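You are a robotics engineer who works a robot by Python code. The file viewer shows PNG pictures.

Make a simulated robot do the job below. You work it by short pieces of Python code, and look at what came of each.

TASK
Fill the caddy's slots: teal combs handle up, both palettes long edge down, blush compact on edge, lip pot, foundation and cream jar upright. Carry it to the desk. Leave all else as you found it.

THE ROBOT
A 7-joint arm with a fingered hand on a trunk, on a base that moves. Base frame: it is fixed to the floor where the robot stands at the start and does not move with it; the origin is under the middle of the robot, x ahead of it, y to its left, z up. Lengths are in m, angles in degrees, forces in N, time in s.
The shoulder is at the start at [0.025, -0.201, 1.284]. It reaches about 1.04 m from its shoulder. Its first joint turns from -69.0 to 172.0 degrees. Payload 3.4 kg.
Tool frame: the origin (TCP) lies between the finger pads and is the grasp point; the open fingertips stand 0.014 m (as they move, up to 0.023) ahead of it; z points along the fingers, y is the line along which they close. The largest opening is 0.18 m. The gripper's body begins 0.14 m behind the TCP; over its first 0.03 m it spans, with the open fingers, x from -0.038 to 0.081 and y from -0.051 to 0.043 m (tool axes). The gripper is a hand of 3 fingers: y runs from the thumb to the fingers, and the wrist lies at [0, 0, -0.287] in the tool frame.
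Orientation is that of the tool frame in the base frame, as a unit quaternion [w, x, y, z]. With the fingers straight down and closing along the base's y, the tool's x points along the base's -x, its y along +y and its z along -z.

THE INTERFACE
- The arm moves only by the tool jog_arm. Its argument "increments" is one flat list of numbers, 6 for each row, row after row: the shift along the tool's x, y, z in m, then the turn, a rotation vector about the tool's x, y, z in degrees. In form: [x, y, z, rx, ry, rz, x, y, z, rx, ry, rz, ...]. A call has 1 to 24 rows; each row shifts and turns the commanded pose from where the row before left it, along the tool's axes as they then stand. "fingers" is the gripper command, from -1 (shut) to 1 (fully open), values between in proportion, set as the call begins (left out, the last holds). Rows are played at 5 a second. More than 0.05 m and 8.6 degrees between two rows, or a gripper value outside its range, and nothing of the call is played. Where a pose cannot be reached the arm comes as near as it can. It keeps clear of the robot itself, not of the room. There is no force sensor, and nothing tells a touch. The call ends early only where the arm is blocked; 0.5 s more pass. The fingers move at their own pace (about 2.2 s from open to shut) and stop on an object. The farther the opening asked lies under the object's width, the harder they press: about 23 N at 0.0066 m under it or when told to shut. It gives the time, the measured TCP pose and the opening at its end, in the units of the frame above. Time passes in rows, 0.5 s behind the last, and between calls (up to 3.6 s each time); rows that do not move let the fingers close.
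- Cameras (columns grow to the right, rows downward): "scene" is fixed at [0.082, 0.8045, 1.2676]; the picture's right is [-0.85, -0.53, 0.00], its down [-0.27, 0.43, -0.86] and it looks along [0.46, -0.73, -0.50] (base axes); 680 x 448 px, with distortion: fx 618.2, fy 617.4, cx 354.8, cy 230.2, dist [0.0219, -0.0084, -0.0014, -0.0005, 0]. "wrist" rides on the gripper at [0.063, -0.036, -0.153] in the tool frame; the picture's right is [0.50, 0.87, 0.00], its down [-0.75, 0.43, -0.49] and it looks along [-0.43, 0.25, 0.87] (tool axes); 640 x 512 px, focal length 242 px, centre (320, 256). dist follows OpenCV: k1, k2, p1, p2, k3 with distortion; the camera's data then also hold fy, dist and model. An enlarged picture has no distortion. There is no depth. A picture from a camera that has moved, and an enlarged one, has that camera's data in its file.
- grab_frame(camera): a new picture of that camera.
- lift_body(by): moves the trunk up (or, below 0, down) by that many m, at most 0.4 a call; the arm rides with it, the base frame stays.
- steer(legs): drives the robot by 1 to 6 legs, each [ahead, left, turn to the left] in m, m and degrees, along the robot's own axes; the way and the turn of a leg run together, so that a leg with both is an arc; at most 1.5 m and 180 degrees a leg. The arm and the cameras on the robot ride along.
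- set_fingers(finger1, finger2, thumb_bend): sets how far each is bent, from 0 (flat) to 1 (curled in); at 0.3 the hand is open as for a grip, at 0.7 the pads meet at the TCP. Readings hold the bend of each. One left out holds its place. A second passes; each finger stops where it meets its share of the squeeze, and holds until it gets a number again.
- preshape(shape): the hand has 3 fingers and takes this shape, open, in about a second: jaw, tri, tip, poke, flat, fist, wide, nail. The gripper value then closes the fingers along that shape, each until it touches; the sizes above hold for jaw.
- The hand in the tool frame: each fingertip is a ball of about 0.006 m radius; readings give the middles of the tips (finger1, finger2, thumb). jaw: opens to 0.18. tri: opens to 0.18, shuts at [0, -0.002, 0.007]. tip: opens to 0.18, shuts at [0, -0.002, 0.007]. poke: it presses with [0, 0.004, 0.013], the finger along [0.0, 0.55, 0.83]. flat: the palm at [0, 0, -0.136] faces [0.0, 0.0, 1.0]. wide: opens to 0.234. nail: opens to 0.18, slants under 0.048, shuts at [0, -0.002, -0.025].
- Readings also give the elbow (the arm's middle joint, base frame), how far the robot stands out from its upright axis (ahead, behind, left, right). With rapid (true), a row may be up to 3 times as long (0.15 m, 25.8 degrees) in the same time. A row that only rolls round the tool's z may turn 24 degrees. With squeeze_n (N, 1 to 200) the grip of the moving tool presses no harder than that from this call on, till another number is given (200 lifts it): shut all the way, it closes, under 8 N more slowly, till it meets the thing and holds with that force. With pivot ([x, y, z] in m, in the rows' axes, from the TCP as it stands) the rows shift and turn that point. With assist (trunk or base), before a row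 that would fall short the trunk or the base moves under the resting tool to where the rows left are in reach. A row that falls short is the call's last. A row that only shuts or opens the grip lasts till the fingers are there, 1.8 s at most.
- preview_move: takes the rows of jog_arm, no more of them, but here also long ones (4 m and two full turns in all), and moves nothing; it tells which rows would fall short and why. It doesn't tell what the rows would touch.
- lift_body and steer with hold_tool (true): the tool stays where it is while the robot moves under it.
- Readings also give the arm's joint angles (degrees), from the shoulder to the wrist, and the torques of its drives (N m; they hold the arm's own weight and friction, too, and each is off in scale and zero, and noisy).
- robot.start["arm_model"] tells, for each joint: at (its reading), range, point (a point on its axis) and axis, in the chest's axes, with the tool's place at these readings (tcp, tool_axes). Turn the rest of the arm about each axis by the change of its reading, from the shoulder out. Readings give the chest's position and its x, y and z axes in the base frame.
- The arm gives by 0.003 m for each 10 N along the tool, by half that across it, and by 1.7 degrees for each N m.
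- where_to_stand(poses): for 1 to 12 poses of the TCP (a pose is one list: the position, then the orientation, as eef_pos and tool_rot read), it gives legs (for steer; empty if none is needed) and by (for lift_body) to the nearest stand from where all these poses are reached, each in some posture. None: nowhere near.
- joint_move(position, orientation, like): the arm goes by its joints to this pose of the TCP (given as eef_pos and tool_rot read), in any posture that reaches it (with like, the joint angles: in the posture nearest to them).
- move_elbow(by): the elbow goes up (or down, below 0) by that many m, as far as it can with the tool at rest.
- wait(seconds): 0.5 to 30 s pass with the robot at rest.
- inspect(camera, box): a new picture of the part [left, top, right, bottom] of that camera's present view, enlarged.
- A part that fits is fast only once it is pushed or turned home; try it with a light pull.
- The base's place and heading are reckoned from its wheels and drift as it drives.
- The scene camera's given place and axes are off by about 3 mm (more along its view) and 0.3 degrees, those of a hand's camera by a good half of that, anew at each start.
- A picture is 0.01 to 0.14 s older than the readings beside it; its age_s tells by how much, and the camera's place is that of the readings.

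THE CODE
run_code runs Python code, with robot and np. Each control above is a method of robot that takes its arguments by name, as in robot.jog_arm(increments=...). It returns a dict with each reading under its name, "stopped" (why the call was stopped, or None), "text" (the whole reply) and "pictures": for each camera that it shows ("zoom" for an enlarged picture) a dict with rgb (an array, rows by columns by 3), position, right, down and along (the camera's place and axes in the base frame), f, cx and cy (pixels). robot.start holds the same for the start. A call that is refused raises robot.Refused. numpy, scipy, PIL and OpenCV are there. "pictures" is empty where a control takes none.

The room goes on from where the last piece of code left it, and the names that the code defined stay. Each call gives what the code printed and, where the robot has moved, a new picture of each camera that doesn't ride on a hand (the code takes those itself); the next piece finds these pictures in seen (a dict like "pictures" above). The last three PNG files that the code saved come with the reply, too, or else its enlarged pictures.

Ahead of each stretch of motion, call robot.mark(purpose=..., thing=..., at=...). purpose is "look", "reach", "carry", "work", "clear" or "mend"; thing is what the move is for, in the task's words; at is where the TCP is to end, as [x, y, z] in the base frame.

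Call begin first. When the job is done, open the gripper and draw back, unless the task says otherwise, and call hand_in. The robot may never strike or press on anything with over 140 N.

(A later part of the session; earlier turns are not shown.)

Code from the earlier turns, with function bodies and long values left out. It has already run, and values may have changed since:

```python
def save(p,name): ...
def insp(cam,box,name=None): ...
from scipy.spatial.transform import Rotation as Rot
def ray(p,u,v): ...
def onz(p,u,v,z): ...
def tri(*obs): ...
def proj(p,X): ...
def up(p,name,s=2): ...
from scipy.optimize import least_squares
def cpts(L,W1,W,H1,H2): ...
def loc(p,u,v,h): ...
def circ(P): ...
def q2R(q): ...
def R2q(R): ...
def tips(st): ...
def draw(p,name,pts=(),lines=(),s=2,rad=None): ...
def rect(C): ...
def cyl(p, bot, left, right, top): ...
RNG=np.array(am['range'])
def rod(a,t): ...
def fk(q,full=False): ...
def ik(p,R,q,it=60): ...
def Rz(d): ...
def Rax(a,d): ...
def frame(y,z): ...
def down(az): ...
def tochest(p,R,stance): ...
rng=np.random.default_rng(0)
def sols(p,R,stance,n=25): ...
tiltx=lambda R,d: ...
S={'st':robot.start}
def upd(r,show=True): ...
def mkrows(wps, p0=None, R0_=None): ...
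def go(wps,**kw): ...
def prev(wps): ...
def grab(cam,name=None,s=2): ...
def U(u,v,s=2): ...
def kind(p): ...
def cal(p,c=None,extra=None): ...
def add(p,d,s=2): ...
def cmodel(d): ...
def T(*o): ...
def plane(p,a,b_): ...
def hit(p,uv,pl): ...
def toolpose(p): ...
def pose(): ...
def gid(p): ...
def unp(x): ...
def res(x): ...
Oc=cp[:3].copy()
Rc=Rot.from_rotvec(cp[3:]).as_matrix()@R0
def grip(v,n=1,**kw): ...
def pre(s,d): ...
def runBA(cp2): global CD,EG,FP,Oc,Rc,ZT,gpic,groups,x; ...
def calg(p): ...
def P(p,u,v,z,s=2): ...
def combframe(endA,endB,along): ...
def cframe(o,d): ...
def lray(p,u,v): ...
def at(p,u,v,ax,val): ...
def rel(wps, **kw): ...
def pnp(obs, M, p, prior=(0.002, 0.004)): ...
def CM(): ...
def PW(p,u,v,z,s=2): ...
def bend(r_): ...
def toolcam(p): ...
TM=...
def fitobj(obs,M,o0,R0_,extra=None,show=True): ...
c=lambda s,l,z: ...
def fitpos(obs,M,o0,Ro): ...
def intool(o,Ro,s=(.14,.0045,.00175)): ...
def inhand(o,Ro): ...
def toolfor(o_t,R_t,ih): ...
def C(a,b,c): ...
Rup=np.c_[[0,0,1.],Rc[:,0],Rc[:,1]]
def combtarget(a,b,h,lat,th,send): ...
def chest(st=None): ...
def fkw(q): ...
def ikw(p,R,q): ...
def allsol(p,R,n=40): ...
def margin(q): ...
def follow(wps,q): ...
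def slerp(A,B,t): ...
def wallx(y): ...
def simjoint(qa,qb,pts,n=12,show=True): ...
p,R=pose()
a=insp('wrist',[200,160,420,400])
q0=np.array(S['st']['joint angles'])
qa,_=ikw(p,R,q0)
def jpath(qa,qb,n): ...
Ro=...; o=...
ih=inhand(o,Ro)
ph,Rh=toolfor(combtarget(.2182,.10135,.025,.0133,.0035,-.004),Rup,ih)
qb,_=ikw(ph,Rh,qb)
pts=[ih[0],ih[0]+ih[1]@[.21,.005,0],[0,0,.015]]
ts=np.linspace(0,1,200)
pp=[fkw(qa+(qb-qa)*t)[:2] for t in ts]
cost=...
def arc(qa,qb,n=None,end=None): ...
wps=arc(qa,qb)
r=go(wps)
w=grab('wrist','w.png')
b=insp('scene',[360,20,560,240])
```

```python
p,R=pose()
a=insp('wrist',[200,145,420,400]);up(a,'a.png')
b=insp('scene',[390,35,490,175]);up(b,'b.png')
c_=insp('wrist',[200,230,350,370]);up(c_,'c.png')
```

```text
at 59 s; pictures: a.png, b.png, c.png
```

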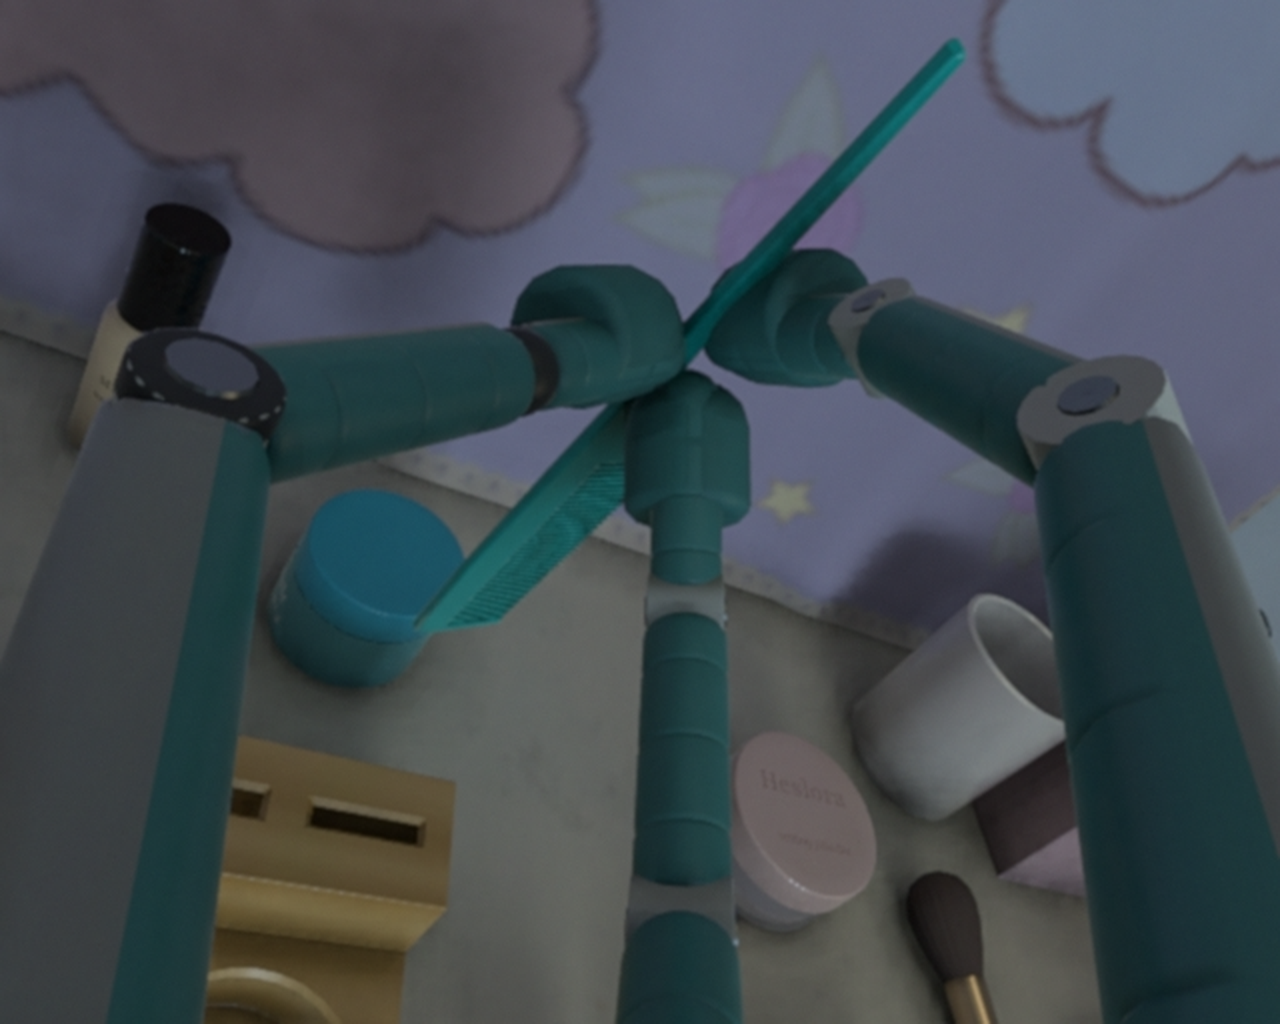

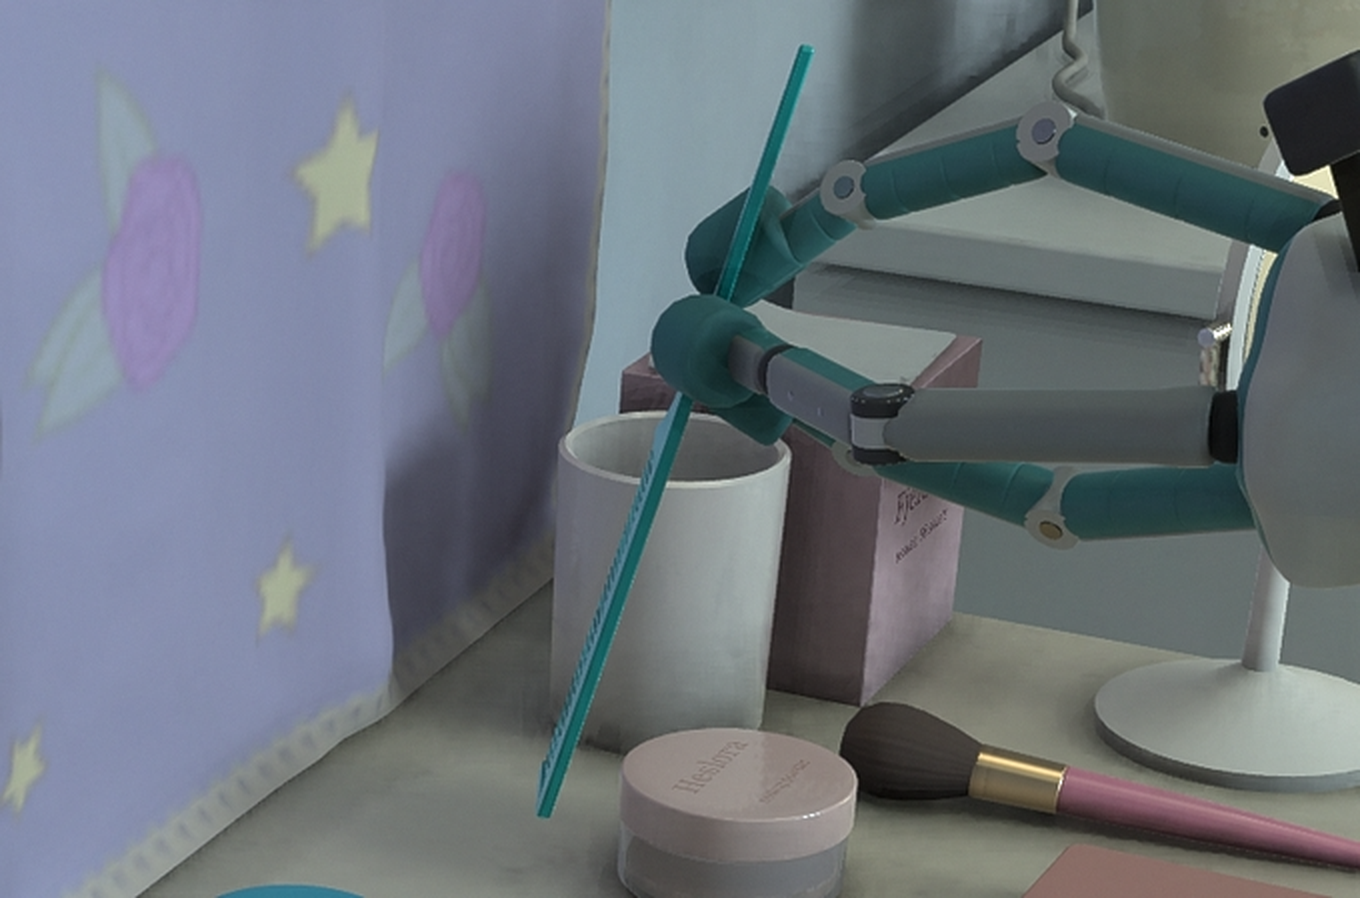

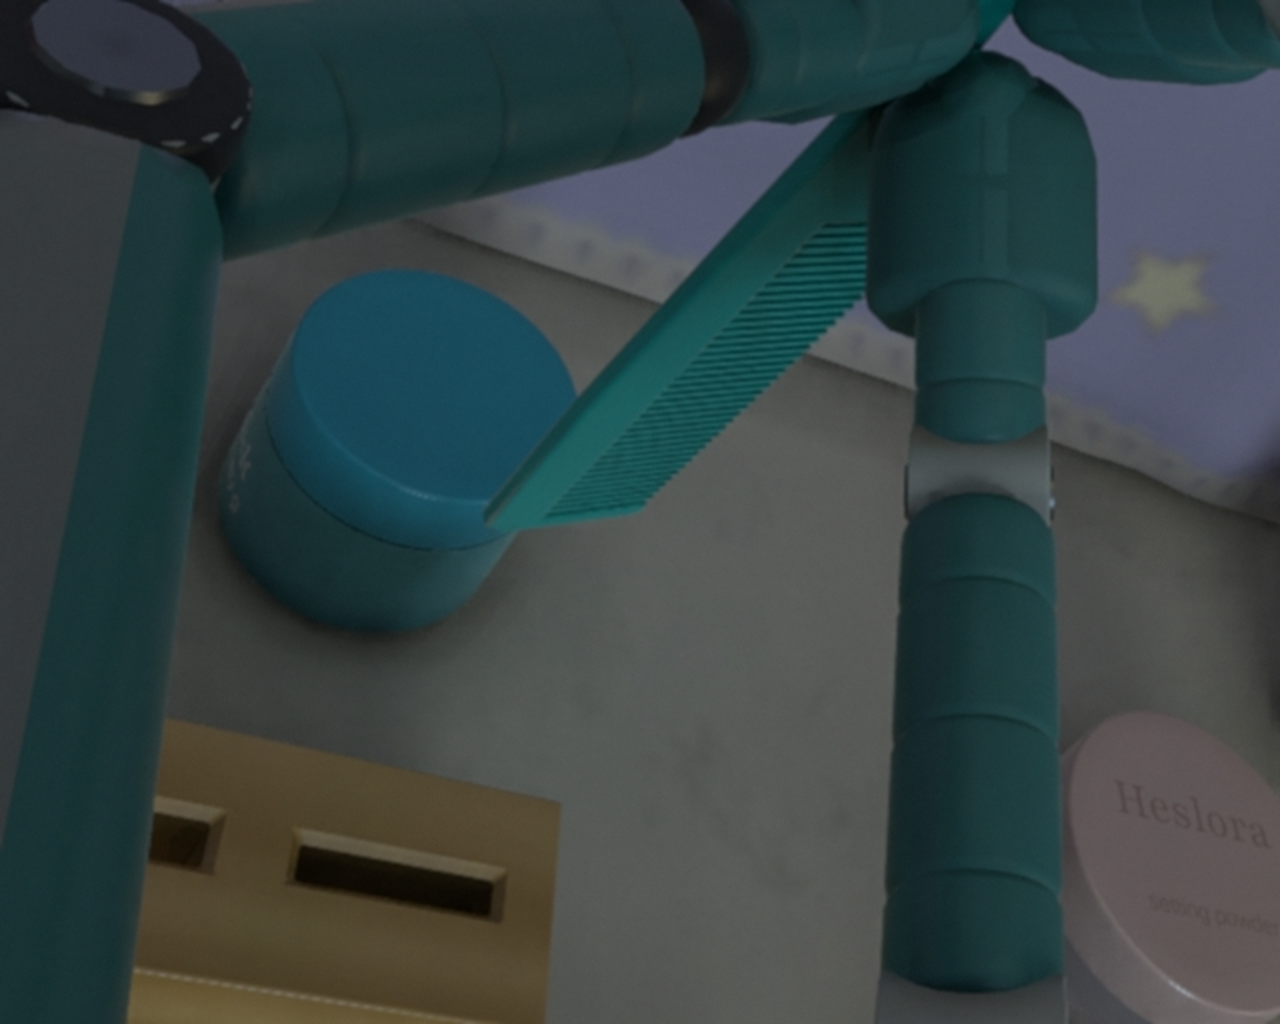

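```python
TM.update(tipm=(.2105,.005,.00175),hsm=(-.001,.001,.00175))
e=pnp([(c_,'c2_nb',291,826),(c_,'c2_nf',286,882),(c_,'c2_fb',509,869),(c_,'c2_ff',502,921),(c_,'c1_fb',226,809),(c_,'c1_ff',214,873),(c_,'fb2',561,802),(a,'fm2',446,908),(a,'fm1',405,952),(w,'fft',484,955),(w,'lo_fb',222,744)],CM(),w)
o,Ro=fitobj([(c_,'Ta',827,224),(c_,'Tb',545,515),(c_,'hs',492,522),(c_,'ht',644,510),(a,'tipm',957,48),(b,'tipm',806,46),(b,'hsm',544,816)],TM,p+R@ih[0],R@ih[1],extra=e)
p,R=toolpose(cal(w,e));intool(o,Ro)
def incaddy(o,Ro,M,ks):
    print({k:(Rc.T@(o+Ro@np.array(M[k])-Oc)).round(4).tolist() for k in ks})
incaddy(o,Ro,TM,['hs','ht','tipm'])
ih=(R.T@(o-p),R.T@Ro)
ph,Rh=toolfor(combtarget(.2182,.10135,.008,.0133,.0035,-.004),Rup,ih);print(ph,Rh)
q0=np.array(S['st']['joint angles'])
wps=[(ph+[0,0,.012],Rh,.01,7),(ph,Rh,.01)]
for pc,Rc_,q,e_ in follow(wps+[(ph-[0,0,.055],Rh,.02)],q0): print(pc.round(3),q.round(),round(e_,4),'head',(pc+Rc_@ih[0]).round(3),'wrist',(pc-Rc_[:,2]*.287).round(3))
r=prev(wps+[(ph-[0,0,.055],Rh,.02)])
```

```text
pnp [ 0.1117 -0.6959  1.138 ] [0.1896 0.0421 0.0511] 2.4409636662112413
fit res mm [ 0.2 -0.1 -0.1  0.4  0.4  0.2 -0.6  0.   0.4 -0.5 -0.   0.8 -0.5 -0.4]
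in tool [0.0011 0.001  0.0101] [33.8512 22.9577  2.862 ]
{'hs': [0.2135, 0.1391, 0.097], 'ht': [0.2372, 0.149, 0.098], 'tipm': [0.2062, 0.0843, 0.3002]}
[ 0.4474 -0.0515  0.9722] [[ 0.3613 -0.4884  0.7943]
 [-0.154  -0.8714 -0.4657]
 [ 0.9196  0.046  -0.3901]]
[ 0.446 -0.054  0.988] [ -14.  -14.   25.  131. -159.   36. -118.] 0 head [ 0.482 -0.059  0.85 ] wrist [0.172 0.012 1.042]
[ 0.447 -0.053  0.987] [ -10.  -23.   28.  133. -164.   41. -122.] 0.0093 head [ 0.472 -0.058  0.846] wrist [0.185 0.037 1.061]
[ 0.447 -0.052  0.986] [  -9.  -23.   30.  133. -164.   43. -121.] 0.0402 head [ 0.463 -0.056  0.843] wrist [0.2   0.061 1.079]
[ 0.447 -0.052  0.984] [  -8.  -23.   32.  134. -164.   47. -119.] 0.0708 head [ 0.453 -0.053  0.841] wrist [0.219 0.082 1.096]
[ 0.447 -0.052  0.978] [  -9.  -23.   31.  133. -164.   45. -119.] 0.0699 head [ 0.453 -0.053  0.835] wrist [0.219 0.082 1.09 ]
[ 0.447 -0.052  0.972] [  -9.  -23.   31.  132. -164.   44. -119.] 0.0689 head [ 0.453 -0.053  0.829] wrist [0.219 0.082 1.084]
[ 0.447 -0.052  0.954] [ -10.  -23.   31.  130. -164.   41. -119.] 0.066 head [ 0.453 -0.053  0.811] wrist [0.219 0.082 1.066]
[ 0.447 -0.052  0.936] [ -11.  -23.   30.  128. -164.   38. -119.] 0.0631 head [ 0.453 -0.053  0.793] wrist [0.219 0.082 1.048]
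[ 0.447 -0.052  0.917] [ -12.  -23.   30.  125. -164.   35. -120.] 0.06 head [ 0.453 -0.053  0.774] wrist [0.219 0.082 1.029]
9 rows
would fall short: row 2, 3, 4 (row 2: the arm would meet the robot's body; short by 0.002 m and 7.0 degrees; another posture of the arm reaches the last pose; with assist the robot looks for a place from which the rows are in reach)
fingertips at the last pose, as now bent (base frame): [[0.456, -0.065, 0.92], [0.45, -0.06, 0.907], [0.456, -0.049, 0.914]]
at 59 s; pictures: scene
```

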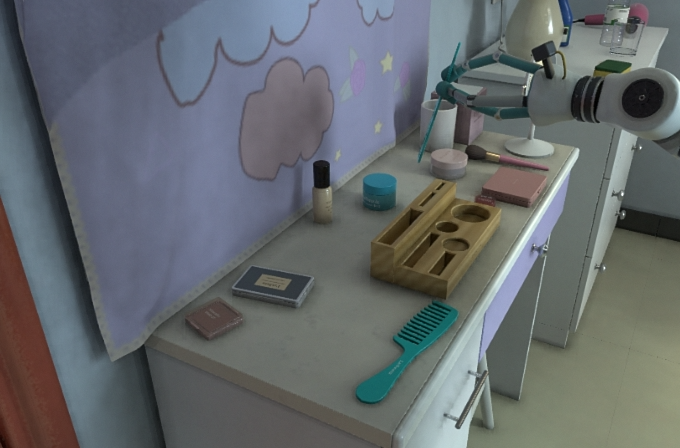

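```python
for q in sorted(allsol(ph,Rh,60),key=lambda q:-margin(q))[:10]: print(q.round(),round(margin(q)),fkw(q)[2][3].round(2))
c0,A0=chest();b0=np.array([*S['st']['robot x, y, heading'][:2],0])
def ikst(p,R,q,d):
    B=Rz(d[2]);c=b0+[d[0],d[1],d[3]]+B@(c0-b0);A=B@A0
    q,e=ik(A.T@(p-c),A.T@R,q);return q,e,fk(q,True)[2][3]
out=[]
for dx in (0,-.05,-.1):
  for dy in (0,.08,.16):
    for dt in (0,-15,-30):
      for dz in (0,-.1,.15):
        q=q0.copy();ok=True
        for t in (.33,.66,1):
            q,e_,el=ikst(p,R,q,np.array([dx,dy,dt,dz])*t);ok&=e_==0
        m=99;ce=9
        for pc,Rc_ in [(p+(ph-p)*t,slerp(R,Rh,t)) for t in (.25,.5,.75,1)]+[(ph-[0,0,.055],Rh)]:
            q,e_,el=ikst(pc,Rc_,q,[dx,dy,dt,dz]);ok&=e_==0;m=min(m,margin(q));ce=min(ce,np.linalg.norm(el[:2]))
        if ok: out.append((round(m),round(ce,3),dx,dy,dt,dz,q.round().tolist()))
for o_ in sorted(out,reverse=True)[:25]: print(o_)
```

```text
[ -5.  -4. -13. 125. -47. -65. 125.] 19 [-0.09  0.08  0.9 ]
[ -5.  -1. -15. 125. -46. -67. 128.] 19 [-0.09  0.06  0.9 ]
[ -1.  17. -25. 125. -42. -79. 143.] 19 [-0.06 -0.05  0.91]
[  4.  30. -36. 126. -37. -87. 155.] 17 [-0.03 -0.13  0.94]
[ -5.  -7. -11. 125. -47. -63. 122.] 16 [-0.09  0.1   0.9 ]
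[  7.  34. -39. 127. -35. -89. 160.] 12 [-0.02 -0.15  0.96]
[  59.   56. -104.  131.  -12. -104. -158.] 11 [ 0.12 -0.26  1.15]
[  87.   51. -136.  133.   -1. -104. -139.] 11 [ 0.18 -0.24  1.24]
[  73.   55. -120.  132.   -7. -105. -149.] 10 [ 0.15 -0.26  1.19]
[  47.   56.  -90.  130.  -16. -103. -165.] 7 [ 0.1  -0.26  1.11]
(4, np.float64(0.106), 0, 0.16, 0, 0.15, [-2.0, -15.0, 43.0, 98.0, -154.0, 22.0, -131.0])
(2, np.float64(0.105), 0, 0.16, -15, 0.15, [1.0, -16.0, 30.0, 91.0, -158.0, 21.0, -133.0])
(1, np.float64(0.134), -0.05, 0.16, 0, 0.15, [5.0, -15.0, 44.0, 92.0, -159.0, 21.0, -131.0])
(0, np.float64(0.171), -0.1, 0.16, 0, 0.15, [14.0, -16.0, 49.0, 84.0, -158.0, 19.0, -139.0])
at 59 s; pictures: none, as the robot has not moved
```

```python
pts=[ih[0],ih[0]+ih[1]@[.21,.005,0],[0,0,.015]]
ph2=ph+[0,0,.015]
for like in ([73,55,-120,132,-7,-105,-149],[55,56,-100,131,-12,-104,-160]):
    qb,e_=ikw(ph2,Rh,np.array(like,float));print(qb.round(),e_);simjoint(q0,qb,pts,8)
for d in ([0,0,0,.15],[-.08,0,0,.15],[-.08,-.1,0,.15],[-.08,-.1,0,0],[0,0,-20,.15],[-.1,0,0,0]):
    out=[]
    for i in range(40):
        q,e_,el=ikst(ph2,Rh,rng.uniform(RNG[:,0],RNG[:,1]),d)
        if e_==0: out.append((round(margin(q)),q.round().tolist()))
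    print(d,sorted(out,reverse=True)[:4])
```

```text
[  74.   56. -119.  134.   -6. -105. -150.] 0
0.0 [ 0.443 -0.054  0.991] z [ 0.98 -0.14 -0.12] low [ 0.488 -0.058  0.855] wall 0.173 wrist [ 0.16 -0.01  1.02]
0.12 [0.465 0.086 1.207] z [0.92 0.12 0.38] low [0.565 0.125 1.113] wall 0.084 wrist [0.2  0.05 1.1 ]
0.25 [0.409 0.167 1.347] z [0.7  0.22 0.68] low [0.515 0.251 1.301] wall 0.127 wrist [0.21 0.1  1.15]
0.38 [0.371 0.209 1.405] z [0.6  0.24 0.77] low [0.454 0.324 1.385] wall 0.184 wrist [0.2  0.14 1.18]
0.5 [0.38  0.245 1.394] z [0.66 0.28 0.7 ] low [0.44  0.373 1.374] wall 0.194 wrist [0.19 0.17 1.19]
0.62 [0.423 0.27  1.321] z [0.82 0.34 0.47] low [0.471 0.397 1.276] wall 0.161 wrist [0.19 0.17 1.19]
0.75 [0.469 0.243 1.197] z [0.95 0.27 0.12] low [0.514 0.349 1.112] wall 0.122 wrist [0.2  0.17 1.16]
0.88 [0.488 0.13  1.068] z [ 0.97 -0.02 -0.22] low [0.523 0.19  0.943] wall 0.122 wrist [0.21 0.13 1.13]
1.0 [ 0.447 -0.052  0.987] z [ 0.79 -0.47 -0.39] low [ 0.453 -0.053  0.844] wall 0.202 wrist [0.22 0.08 1.1 ]
[  57.   57.  -99.  132.  -12. -105. -161.] 0
0.0 [ 0.443 -0.054  0.991] z [ 0.98 -0.14 -0.12] low [ 0.488 -0.058  0.855] wall 0.173 wrist [ 0.16 -0.01  1.02]
0.12 [0.464 0.062 1.184] z [0.93 0.08 0.34] low [0.563 0.091 1.086] wall 0.088 wrist [0.2  0.04 1.09]
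0.25 [0.423 0.127 1.314] z [0.76 0.16 0.63] low [0.537 0.194 1.257] wall 0.109 wrist [0.21 0.08 1.13]
0.38 [0.395 0.155 1.372] z [0.67 0.15 0.73] low [0.498 0.25  1.342] wall 0.144 wrist [0.2  0.11 1.16]
0.5 [0.408 0.173 1.368] z [0.73 0.14 0.67] low [0.497 0.281 1.341] wall 0.143 wrist [0.2  0.13 1.17]
0.62 [0.448 0.185 1.308] z [0.87 0.15 0.48] low [0.526 0.295 1.26 ] wall 0.113 wrist [0.2  0.14 1.17]
0.75 [0.486 0.167 1.202] z [0.98 0.1  0.16] low [0.553 0.259 1.116] wall 0.088 wrist [0.2  0.14 1.16]
0.88 [0.493 0.087 1.08 ] z [ 0.98 -0.11 -0.18] low [0.539 0.14  0.955] wall 0.11 wrist [0.21 0.12 1.13]
1.0 [ 0.447 -0.052  0.987] z [ 0.79 -0.47 -0.39] low [ 0.453 -0.053  0.844] wall 0.202 wrist [0.22 0.08 1.1 ]
[0, 0, 0, 0.15] [(21, [-12.0, 3.0, -14.0, 107.0, -56.0, -51.0, 151.0]), (19, [40.0, 50.0, -96.0, 112.0, -24.0, -94.0, -153.0]), (19, [-12.0, 6.0, -2.0, 123.0, 145.0, 55.0, -50.0]), (18, [-13.0, 0.0, 3.0, 123.0, 146.0, 50.0, -57.0])]
[-0.08, 0, 0, 0.15] [(19, [49.0, 46.0, -99.0, 102.0, -16.0, -87.0, -153.0]), (18, [47.0, 46.0, -96.0, 102.0, -18.0, -87.0, -154.0]), (18, [-1.0, 2.0, 1.0, 111.0, 146.0, 51.0, -56.0]), (17, [2.0, 16.0, -11.0, 111.0, 147.0, 62.0, -41.0])]
[-0.08, -0.1, 0, 0.15] [(28, [6.0, 9.0, -22.0, 109.0, 136.0, 69.0, -37.0]), (20, [1.0, -3.0, -11.0, 110.0, 132.0, 59.0, -47.0]), (12, [4.0, 1.0, -27.0, 91.0, -59.0, -62.0, 160.0]), (11, [-1.0, -12.0, -4.0, 110.0, 131.0, 50.0, -55.0])]
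[-0.08, -0.1, 0, 0] [(25, [13.0, 2.0, -31.0, 109.0, -49.0, -80.0, 141.0]), (20, [11.0, -3.0, -27.0, 109.0, -52.0, -76.0, 137.0]), (11, [25.0, 23.0, -34.0, 123.0, 153.0, 97.0, -38.0]), (8, [7.0, -15.0, -18.0, 108.0, -58.0, -66.0, 129.0])]
[0, 0, -20, 0.15] [(17, [-3.0, -0.0, -15.0, 113.0, 147.0, 48.0, -61.0]), (15, [14.0, 23.0, -42.0, 112.0, 149.0, 69.0, -31.0]), (14, [-6.0, -9.0, -8.0, 112.0, 149.0, 42.0, -71.0]), (12, [-7.0, -11.0, -7.0, 112.0, 150.0, 40.0, -74.0])]
[-0.1, 0, 0, 0] [(13, [94.0, 46.0, -134.0, 120.0, 8.0, -92.0, -142.0]), (11, [9.0, -4.0, 6.0, 123.0, 153.0, 67.0, -76.0]), (11, [9.0, -12.0, 11.0, 123.0, 152.0, 62.0, -83.0]), (9, [97.0, 44.0, -138.0, 120.0, 10.0, -92.0, -138.0])]
at 59 s; pictures: none, as the robot has not moved
```

```python
from scipy.optimize import minimize
def segcost(qa,qb,n=8):
    X=[fkw(qa+(qb-qa)*t) for t in np.linspace(0,1,n+1)];L=0;pen=0
    for A,B in zip(X,X[1:]): L+=np.linalg.norm(B[0]-A[0])+.15*Rot.from_matrix(A[1].T@B[1]).magnitude()
    zl=min(X[0][0][2],X[-1][0][2])
    for x_,R_,ps in X:
        Pw=x_+np.array(pts)@R_.T
        pen+=max(0,.842-Pw[:,2].min())+max(0,max(P_[0]-wallx(P_[1]) for P_ in Pw)+.08)+max(0,zl-.03-x_[2])+max(0,.2-np.linalg.norm(ps[3][:2]-b0[:2]))
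    return L+20*pen
qb,e_=ikw(ph2,Rh,np.array([62,57,-106,132,-10,-105,-157.]));print(qb.round())
best=None
for init in ([10,45,-40,130,-110,-25,-150],[0,30,-10,125,-140,-20,-140],[20,60,-60,125,-70,-50,-150]):
    f=minimize(lambda q:segcost(q0,q*100)+segcost(q*100,qb),np.array(init)/100,method='SLSQP',bounds=[((a_+8)/100,(b_-8)/100) for a_,b_ in RNG],options=dict(maxiter=40,eps=1e-4))
    print(f.fun,(f.x*100).round())
    if best is None or f.fun<best.fun: best=f
qv=best.x*100;simjoint(q0,qv,pts,6);simjoint(qv,qb,pts,6)
```

```text
[  63.   57. -106.  133.  -10. -105. -158.]
0.5509621544111856 [ -44.   79.   11.  114.  -66.  -14. -134.]
0.5517593887295306 [ -45.   80.   12.  115.  -65.  -13. -130.]
0.5379436162269607 [ -51.   76.   10.  118.  -77.  -28. -130.]
0.0 [ 0.443 -0.054  0.991] z [ 0.98 -0.14 -0.12] low [ 0.488 -0.058  0.855] wall 0.173 wrist [ 0.16 -0.01  1.02]
0.17 [ 0.428 -0.058  1.009] z [ 1.   -0.04 -0.04] low [ 0.484 -0.064  0.877] wall 0.178 wrist [ 0.14 -0.05  1.02]
0.33 [ 0.413 -0.061  1.021] z [ 1.    0.06 -0.  ] low [ 0.474 -0.063  0.891] wall 0.187 wrist [ 0.13 -0.08  1.02]
0.5 [ 0.403 -0.067  1.026] z [ 0.99  0.14 -0.  ] low [ 0.464 -0.063  0.897] wall 0.197 wrist [ 0.12 -0.11  1.03]
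0.67 [ 0.401 -0.077  1.025] z [ 0.98  0.19 -0.03] low [ 0.457 -0.067  0.894] wall 0.204 wrist [ 0.12 -0.13  1.03]
0.83 [ 0.408 -0.09   1.015] z [ 0.98  0.2  -0.09] low [ 0.455 -0.078  0.881] wall 0.207 wrist [ 0.13 -0.15  1.04]
1.0 [ 0.421 -0.105  0.996] z [ 0.97  0.18 -0.17] low [ 0.457 -0.095  0.858] wall 0.206 wrist [ 0.14 -0.16  1.05]
0.0 [ 0.421 -0.105  0.996] z [ 0.97  0.18 -0.17] low [ 0.457 -0.095  0.858] wall 0.206 wrist [ 0.14 -0.16  1.05]
0.17 [ 0.44  -0.115  1.025] z [ 1.    0.02 -0.07] low [ 0.492 -0.088  0.894] wall 0.171 wrist [ 0.15 -0.12  1.04]
0.33 [ 0.454 -0.116  1.029] z [ 0.99 -0.13 -0.06] low [ 0.514 -0.078  0.905] wall 0.148 wrist [ 0.17 -0.08  1.05]
0.5 [ 0.465 -0.1    1.015] z [ 0.96 -0.24 -0.14] low [ 0.522 -0.055  0.892] wall 0.139 wrist [ 0.19 -0.03  1.06]
0.67 [ 0.469 -0.071  0.997] z [ 0.92 -0.3  -0.25] low [ 0.514 -0.028  0.868] wall 0.145 wrist [0.2  0.02 1.07]
0.83 [ 0.462 -0.048  0.984] z [ 0.86 -0.36 -0.35] low [ 0.489 -0.019  0.846] wall 0.17 wrist [0.21 0.06 1.09]
1.0 [ 0.447 -0.052  0.987] z [ 0.79 -0.47 -0.39] low [ 0.453 -0.053  0.844] wall 0.202 wrist [0.22 0.08 1.1 ]
at 59 s; pictures: none, as the robot has not moved
```

```python
pv,Rv,_=fkw(qv)
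r=upd(robot.joint_move(position=pv.tolist(),orientation=R2q(Rv),like=qv.tolist()));print(r['fingertips'])
if np.abs(np.array(r['joint angles'])-qv).max()<12:
    r=upd(robot.joint_move(position=ph2.tolist(),orientation=R2q(Rh),like=qb.tolist()));print(r['fingertips'],r['trunk travel left (down, up)'])
w=grab('wrist','w.png')
b=insp('scene',[360,20,560,240]);up(b,'b.png')
```

```text
Traceback (most recent call last):
  File "code72", line 3, in <module>
    r=upd(robot.joint_move(position=pv.tolist(),orientation=R2q(Rv),like=qv.tolist()));print(r['fingertips'])
          ~~~~~~~~~~~~~~~~^^^^^^^^^^^^^^^^^^^^^^^^^^^^^^^^^^^^^^^^^^^^^^^^^^^^^^^^^^^
Refused: it found no way there; nothing moved
at 59 s; pictures: scene
```

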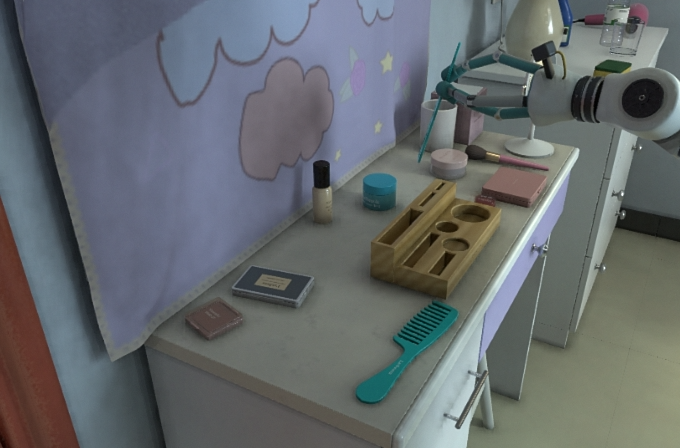

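```python
def prevq(wps,tag=''):
    rows=mkrows(wps);r=robot.preview_move(increments=[float(x) for x in np.ravel(rows[:24])]);print(tag,len(rows),'rows:',r['text'].split('\nfingertips')[0]);return r
big=lambda wps:[(w_[0],w_[1],1,180) for w_ in wps]
endp=[(ph2,Rh,1,180),(ph-[0,0,.05],Rh,1,180)]
prevq(big([fkw(q0+(qv-q0)*t)[:2] for t in np.linspace(0,1,7)[1:]]+[fkw(qv+(qb-qv)*t)[:2] for t in np.linspace(0,1,9)[1:]])+endp,'via')
p,R=pose();_,_,ps=fkw(q0);ax6=chest()[1]@fk(q0,True)[3][5];print('j6 axis',ax6)
for ang in (20,30,40):
    R1_=Rax(ax6,-ang)@R
    for az_ in (-20,-35):
        R2_=Rz(az_)@R1_
        prevq([(p,R1_,1,8),(p,R2_,1,8),(ph2,Rh,1,8)]+endp[1:],f'up{ang} right{az_}')
```

```text
via 16 rows: every row is in reach
j6 axis [0.1769 0.8843 0.4322]
up20 right-20 12 rows: every row is in reach
up20 right-35 15 rows: every row is in reach
up30 right-20 14 rows: would fall short: row 8 (row 8: the arm would meet the robot's body; short by 0.001 m and 7.0 degrees; another posture of the arm reaches the last pose; with assist the robot looks for a place from which the rows are in reach)
up30 right-35 17 rows: would fall short: row 8 (row 8: the arm would meet the robot's body; short by 0.0 m and 7.0 degrees; another posture of the arm reaches the last pose; with assist the robot looks for a place from which the rows are in reach)
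up40 right-20 16 rows: would fall short: row 10 (row 10: the arm would meet the robot's body; short by 0.0 m and 4.0 degrees; another posture of the arm reaches the last pose; with assist the robot looks for a place from which the rows are in reach)
up40 right-35 19 rows: would fall short: row 14, 15, 16, 17, 18, 19 (row 14: the arm would meet the robot's body; short by 0.001 m and 10.0 degrees; another posture of the arm reaches the last pose; with assist the robot looks for a place from which the rows are in reach)
at 59 s; pictures: scene
```

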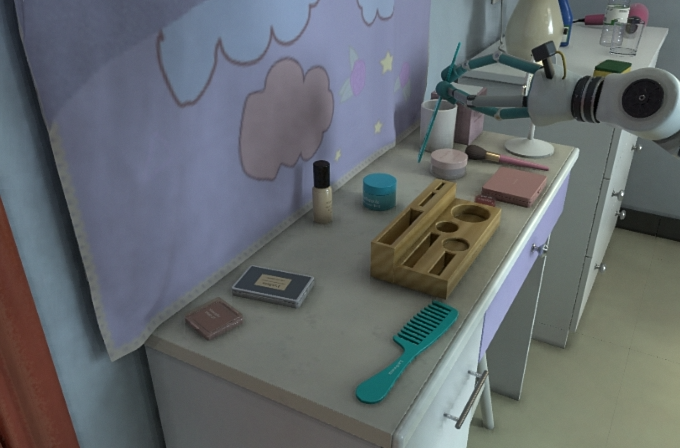

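```python
wps=arc(q0,qv)+arc(qv,qb)
r=prevq(wps+[(ph-[0,0,.05],Rh,1,180)],'via')
if 'every row' in r['text']:
    r=go(wps);print(r['fingertips'],r['elbow'],r['trunk travel left (down, up)'])
    w=grab('wrist','w.png')
    b=insp('scene',[360,20,560,240]);up(b,'b.png')
```

```text
via 18 rows: every row is in reach
t 63.3 stop None pos [0.4485, -0.0504, 0.988] w 0.0012 bend [0.67, 0.68, 0.71] q [37.1, 53.9, -77.1, 131.5, -19.8, -103.4, -173.0]
  err mm [ 0.5178 -0.3844  0.5929] deg [ 0.1421 -0.4311 -0.2931]
[[0.0079, 0.0093, 0.0125], [-0.0067, 0.0067, 0.0104], [0.0, -0.0045, 0.007]] [0.0802, -0.2464, 1.0839] [-0.39, 0.152]
at 63 s; pictures: scene, w.png, b.png
```

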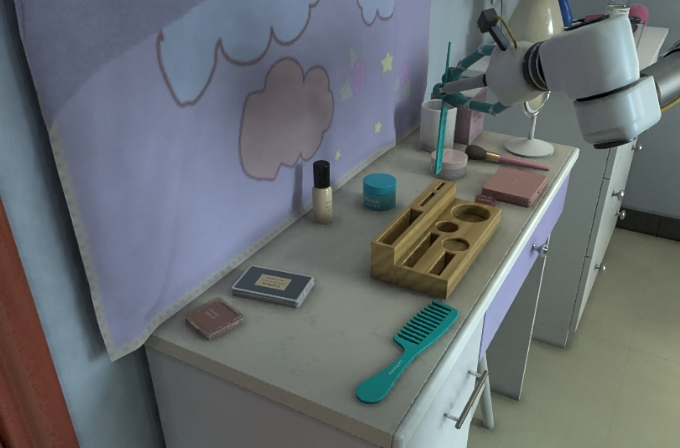

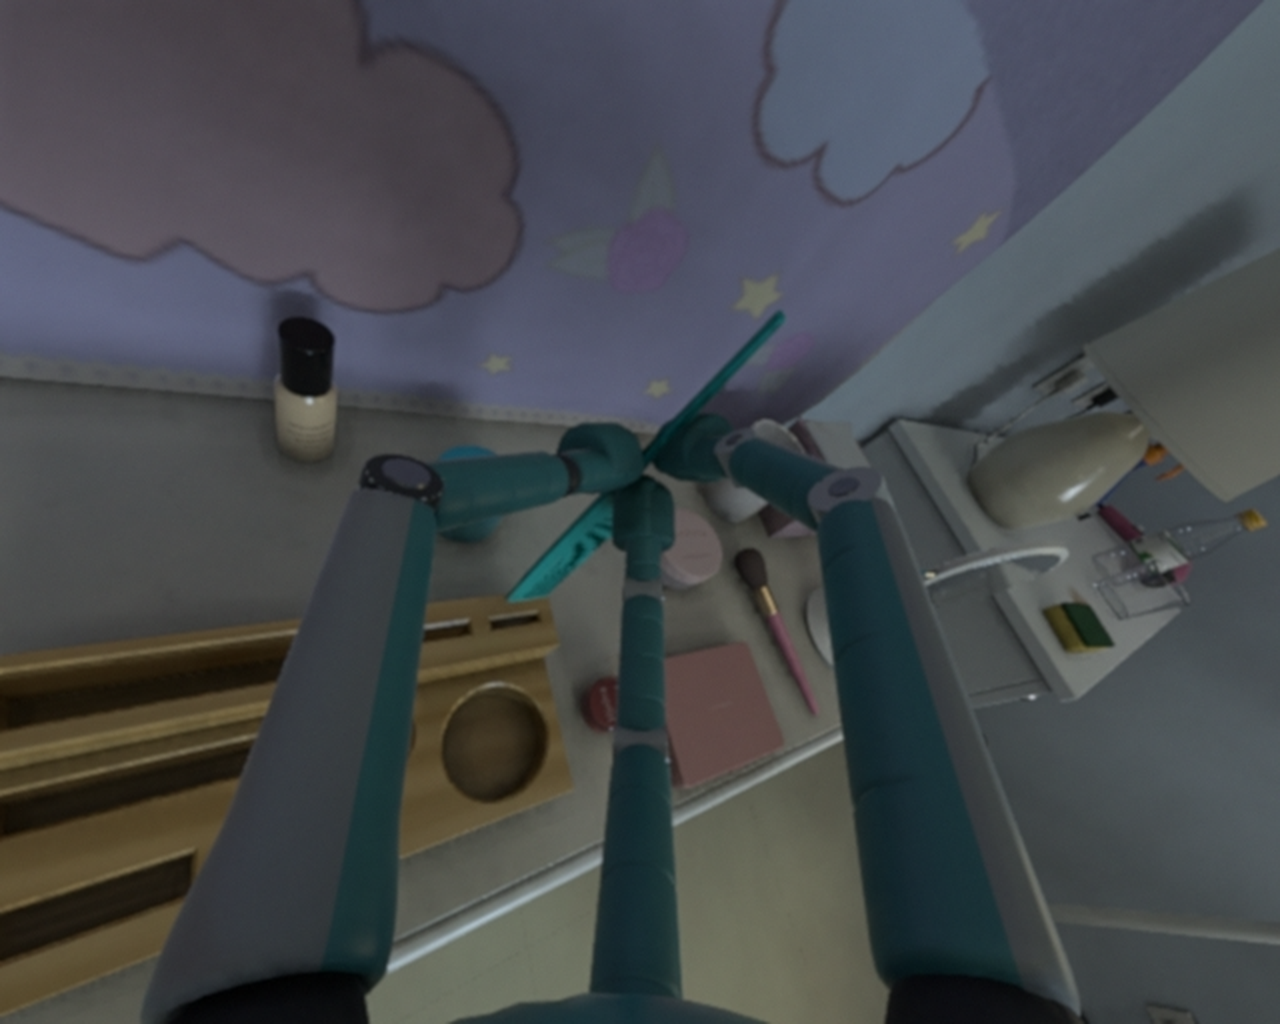

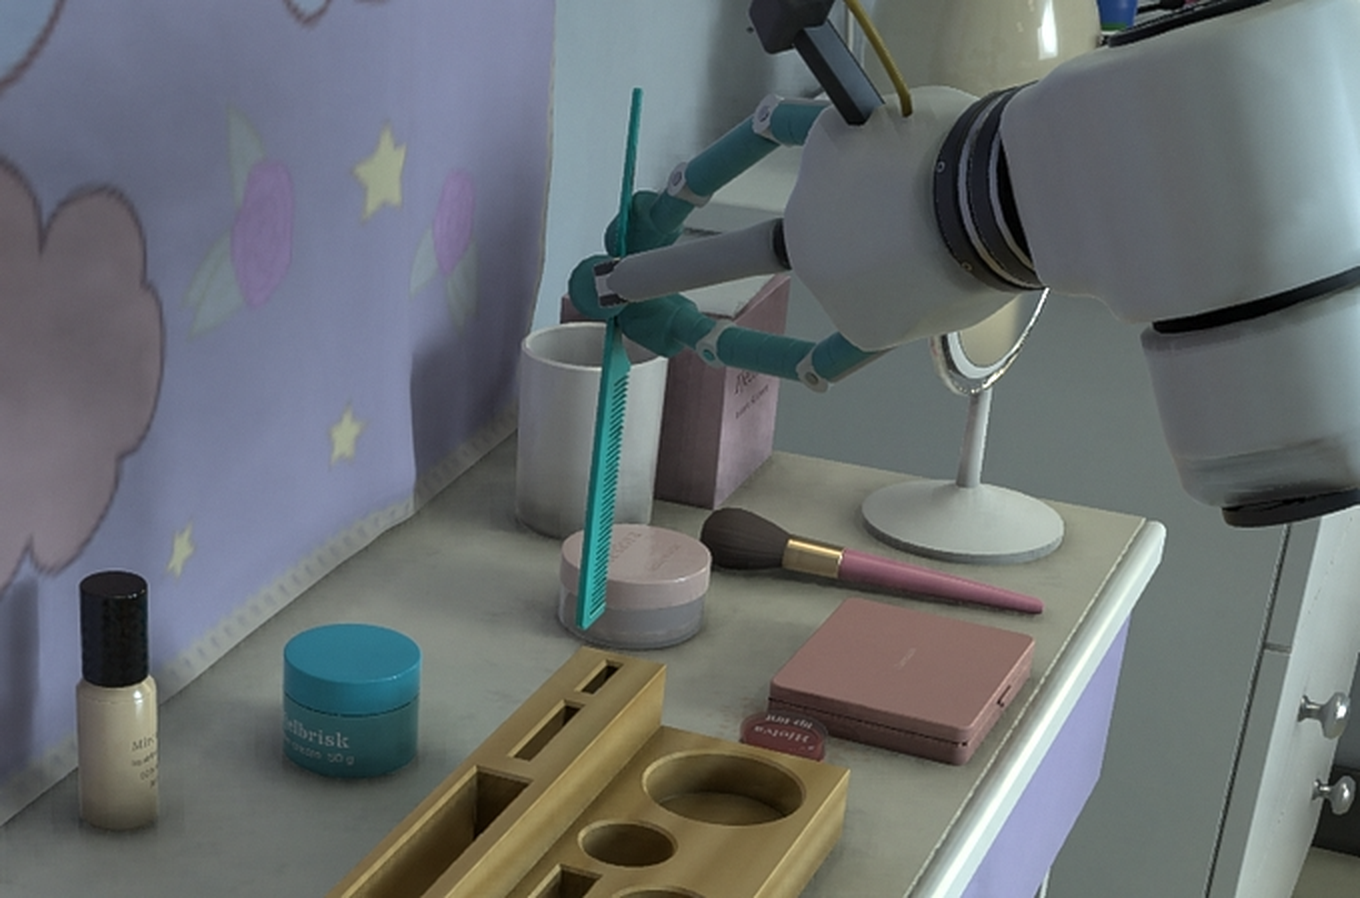

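```python
a=insp('wrist',[220,235,320,335]);up(a,'a.png')
b=insp('scene',[410,150,470,205]);up(b,'b.png')
c_=insp('scene',[400,35,490,205]);up(c_,'c.png')
d_=insp('wrist',[200,145,420,420])
```

```text
at 63 s; pictures: a.png, b.png, c.png
```

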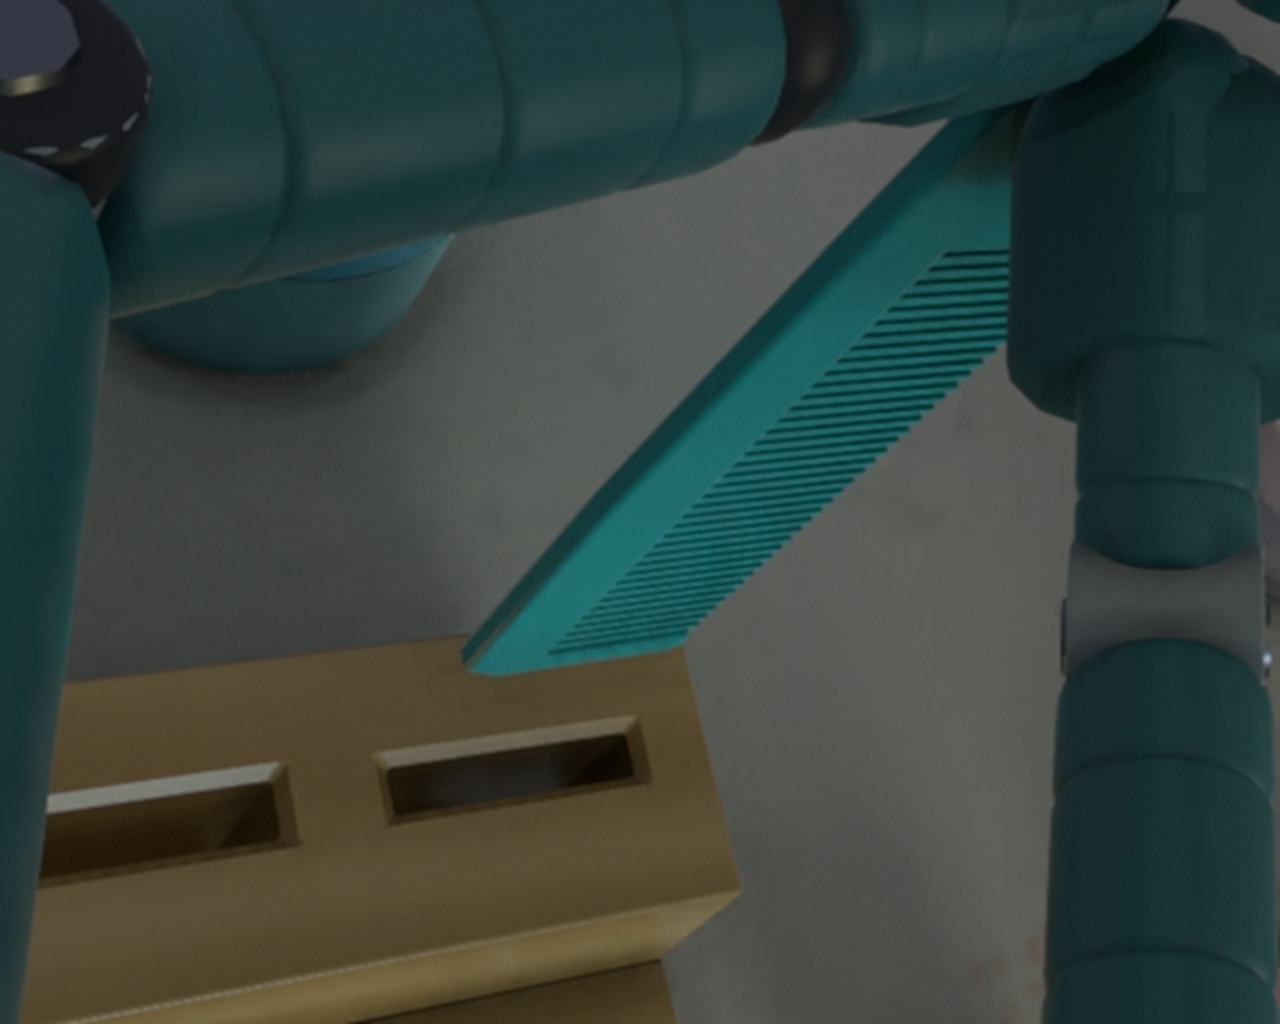

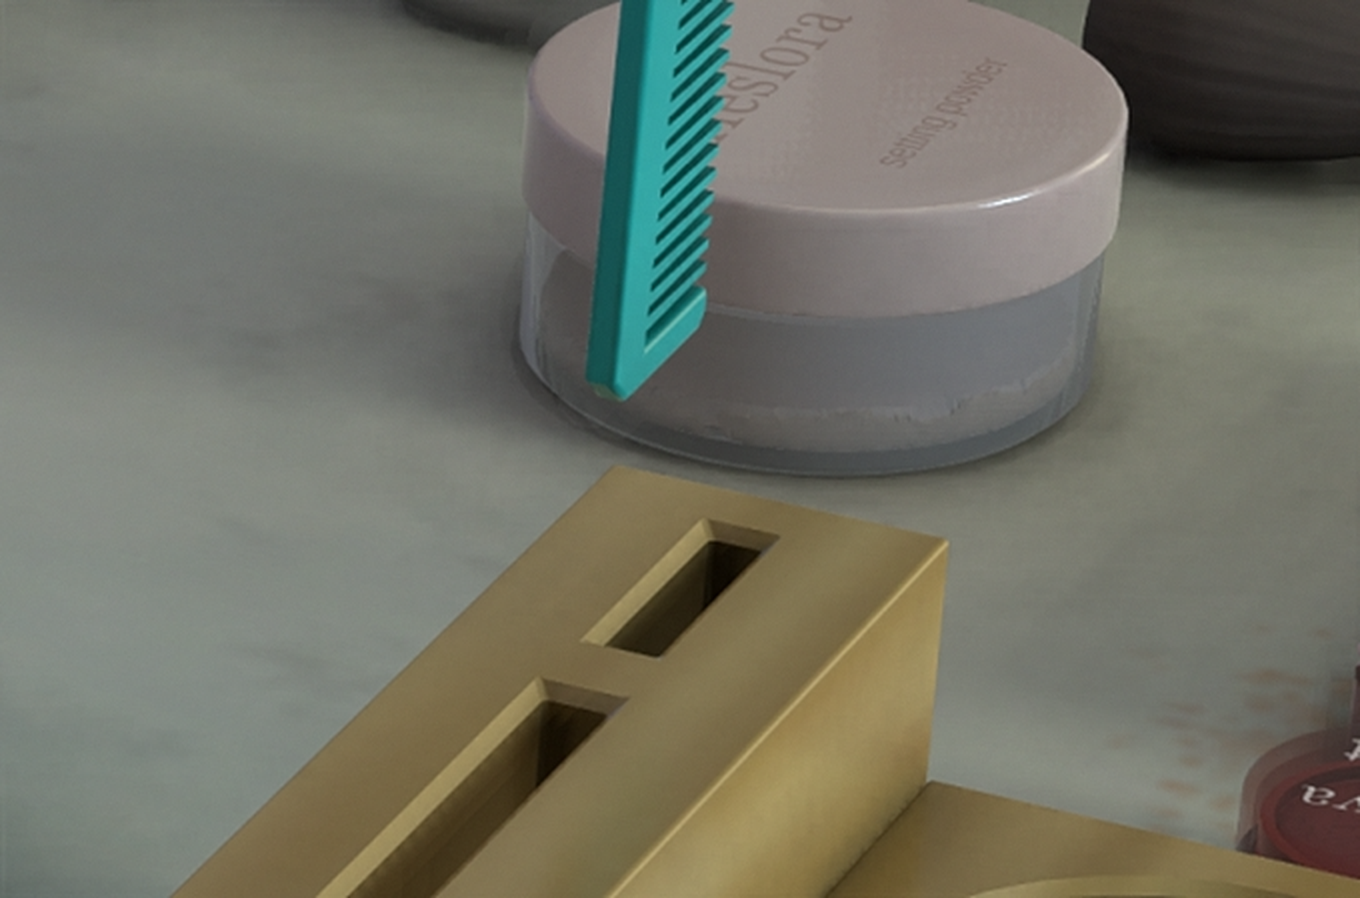

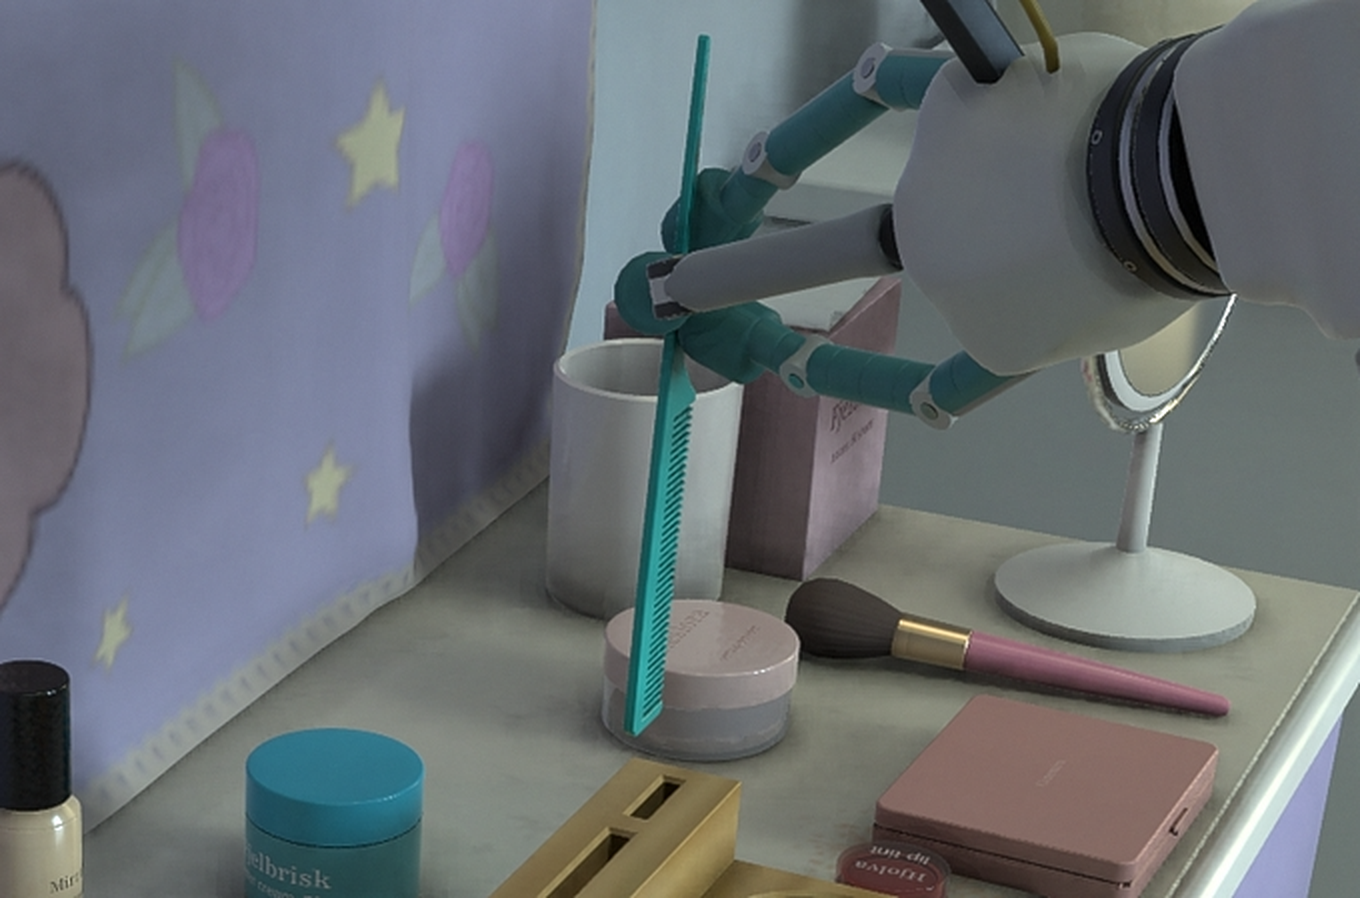

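```python
def fit2(sobs,wobs,oobs,M,o0,R0_,verbose=True):
    Mc=CM();es=pnp(sobs,Mc,None,(.001,.001)) if sobs else np.zeros(6);ew=pnp(wobs,Mc,None) if wobs else np.zeros(6)
    def res(x):
        R_=Rot.from_rotvec(x[3:]).as_matrix()@R0_;r=[]
        for p_,k,u,v in oobs:
            c=cal(p_,None,es if kind(p_)=='s' else ew);X=x[:3]+R_@np.array(M[k])
            r.append((proj(c,X)[0]-U(u,v))/p_['f']*((X-c['position'])@c['along'])*1e3)
        return np.ravel(r)
    f=least_squares(res,np.r_[o0,0,0,0],x_scale=.01);print('fit res mm',f.fun.round(1))
    return f.x[:3],Rot.from_rotvec(f.x[3:]).as_matrix()@R0_,ew
def L_(p_,d): return [(p_,k,u,v) for k,(u,v) in d.items()]
p,R=pose()
o,Ro,ew=fit2(L_(b,dict(c2_nb=(581,641),c2_nf=(658,658),c2_fb=(705,517),c2_ff=(781,537),c1_fb=(538,677),c1_ff=(629,699),fb2=(615,465),fm2=(949,541),fm1=(930,781))),
 L_(a,dict(c2_nb=(373,753),c2_nf=(388,826),c2_fb=(636,715),c2_ff=(650,782),c1_fb=(287,761),c1_ff=(300,845),fm2=(740,890),fm1=(661,960)))+L_(w,dict(fft=(573,790),sh_fb=(195,849),sh_ff=(193,891))),
 L_(b,dict(Tb=(645,345),hs=(612,386),hs2=(627,400),ht=(700,325)))+L_(a,dict(Ta=(945,252),Tb=(549,653),hs=(470,671),hs2=(500,675),ht=(680,647)))+L_(w,dict(tipm=(780,316)))+L_(c_,dict(tipm=(705,36))),TM,p+R@ih[0],R@ih[1])
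p,R=toolpose(cal(w,ew));intool(o,Ro)
TM.update(e1=(-.004,0,.00175),e2=(-.004,.0265,.00175));incaddy(o,Ro,TM,['e1','e2','tipm'])
print('turn needed',np.degrees(Rot.from_matrix(Rup@Ro.T).as_rotvec()))
```

```text
pnp [0.0597 0.0234 0.0007] [-0.0014  0.003   0.0003] 0.2357093625843036
pnp [ 1.4144 -1.2328  1.2789] [ 0.2443 -0.2525 -0.1483] 7.64303026445873
fit res mm [-0.1  1.   0.2 -0.5  0.2 -0.1  0.2 -0.7  0.1  0.4 -0.7  0.5  0.3 -0.5  0.5 -0.3 -0.5 -0.2  0.2  0.  -0.3  0.3]
in tool [0.0007 0.0008 0.0102] [35.193  23.4314  3.7996]
{'e1': [0.2048, 0.1073, 0.0835], 'e2': [0.2313, 0.1078, 0.0832], 'tipm': [0.2122, 0.102, 0.2979]}
turn needed [-0.7242  1.4011 -1.0346]
at 63 s; pictures: none, as the robot has not moved
```

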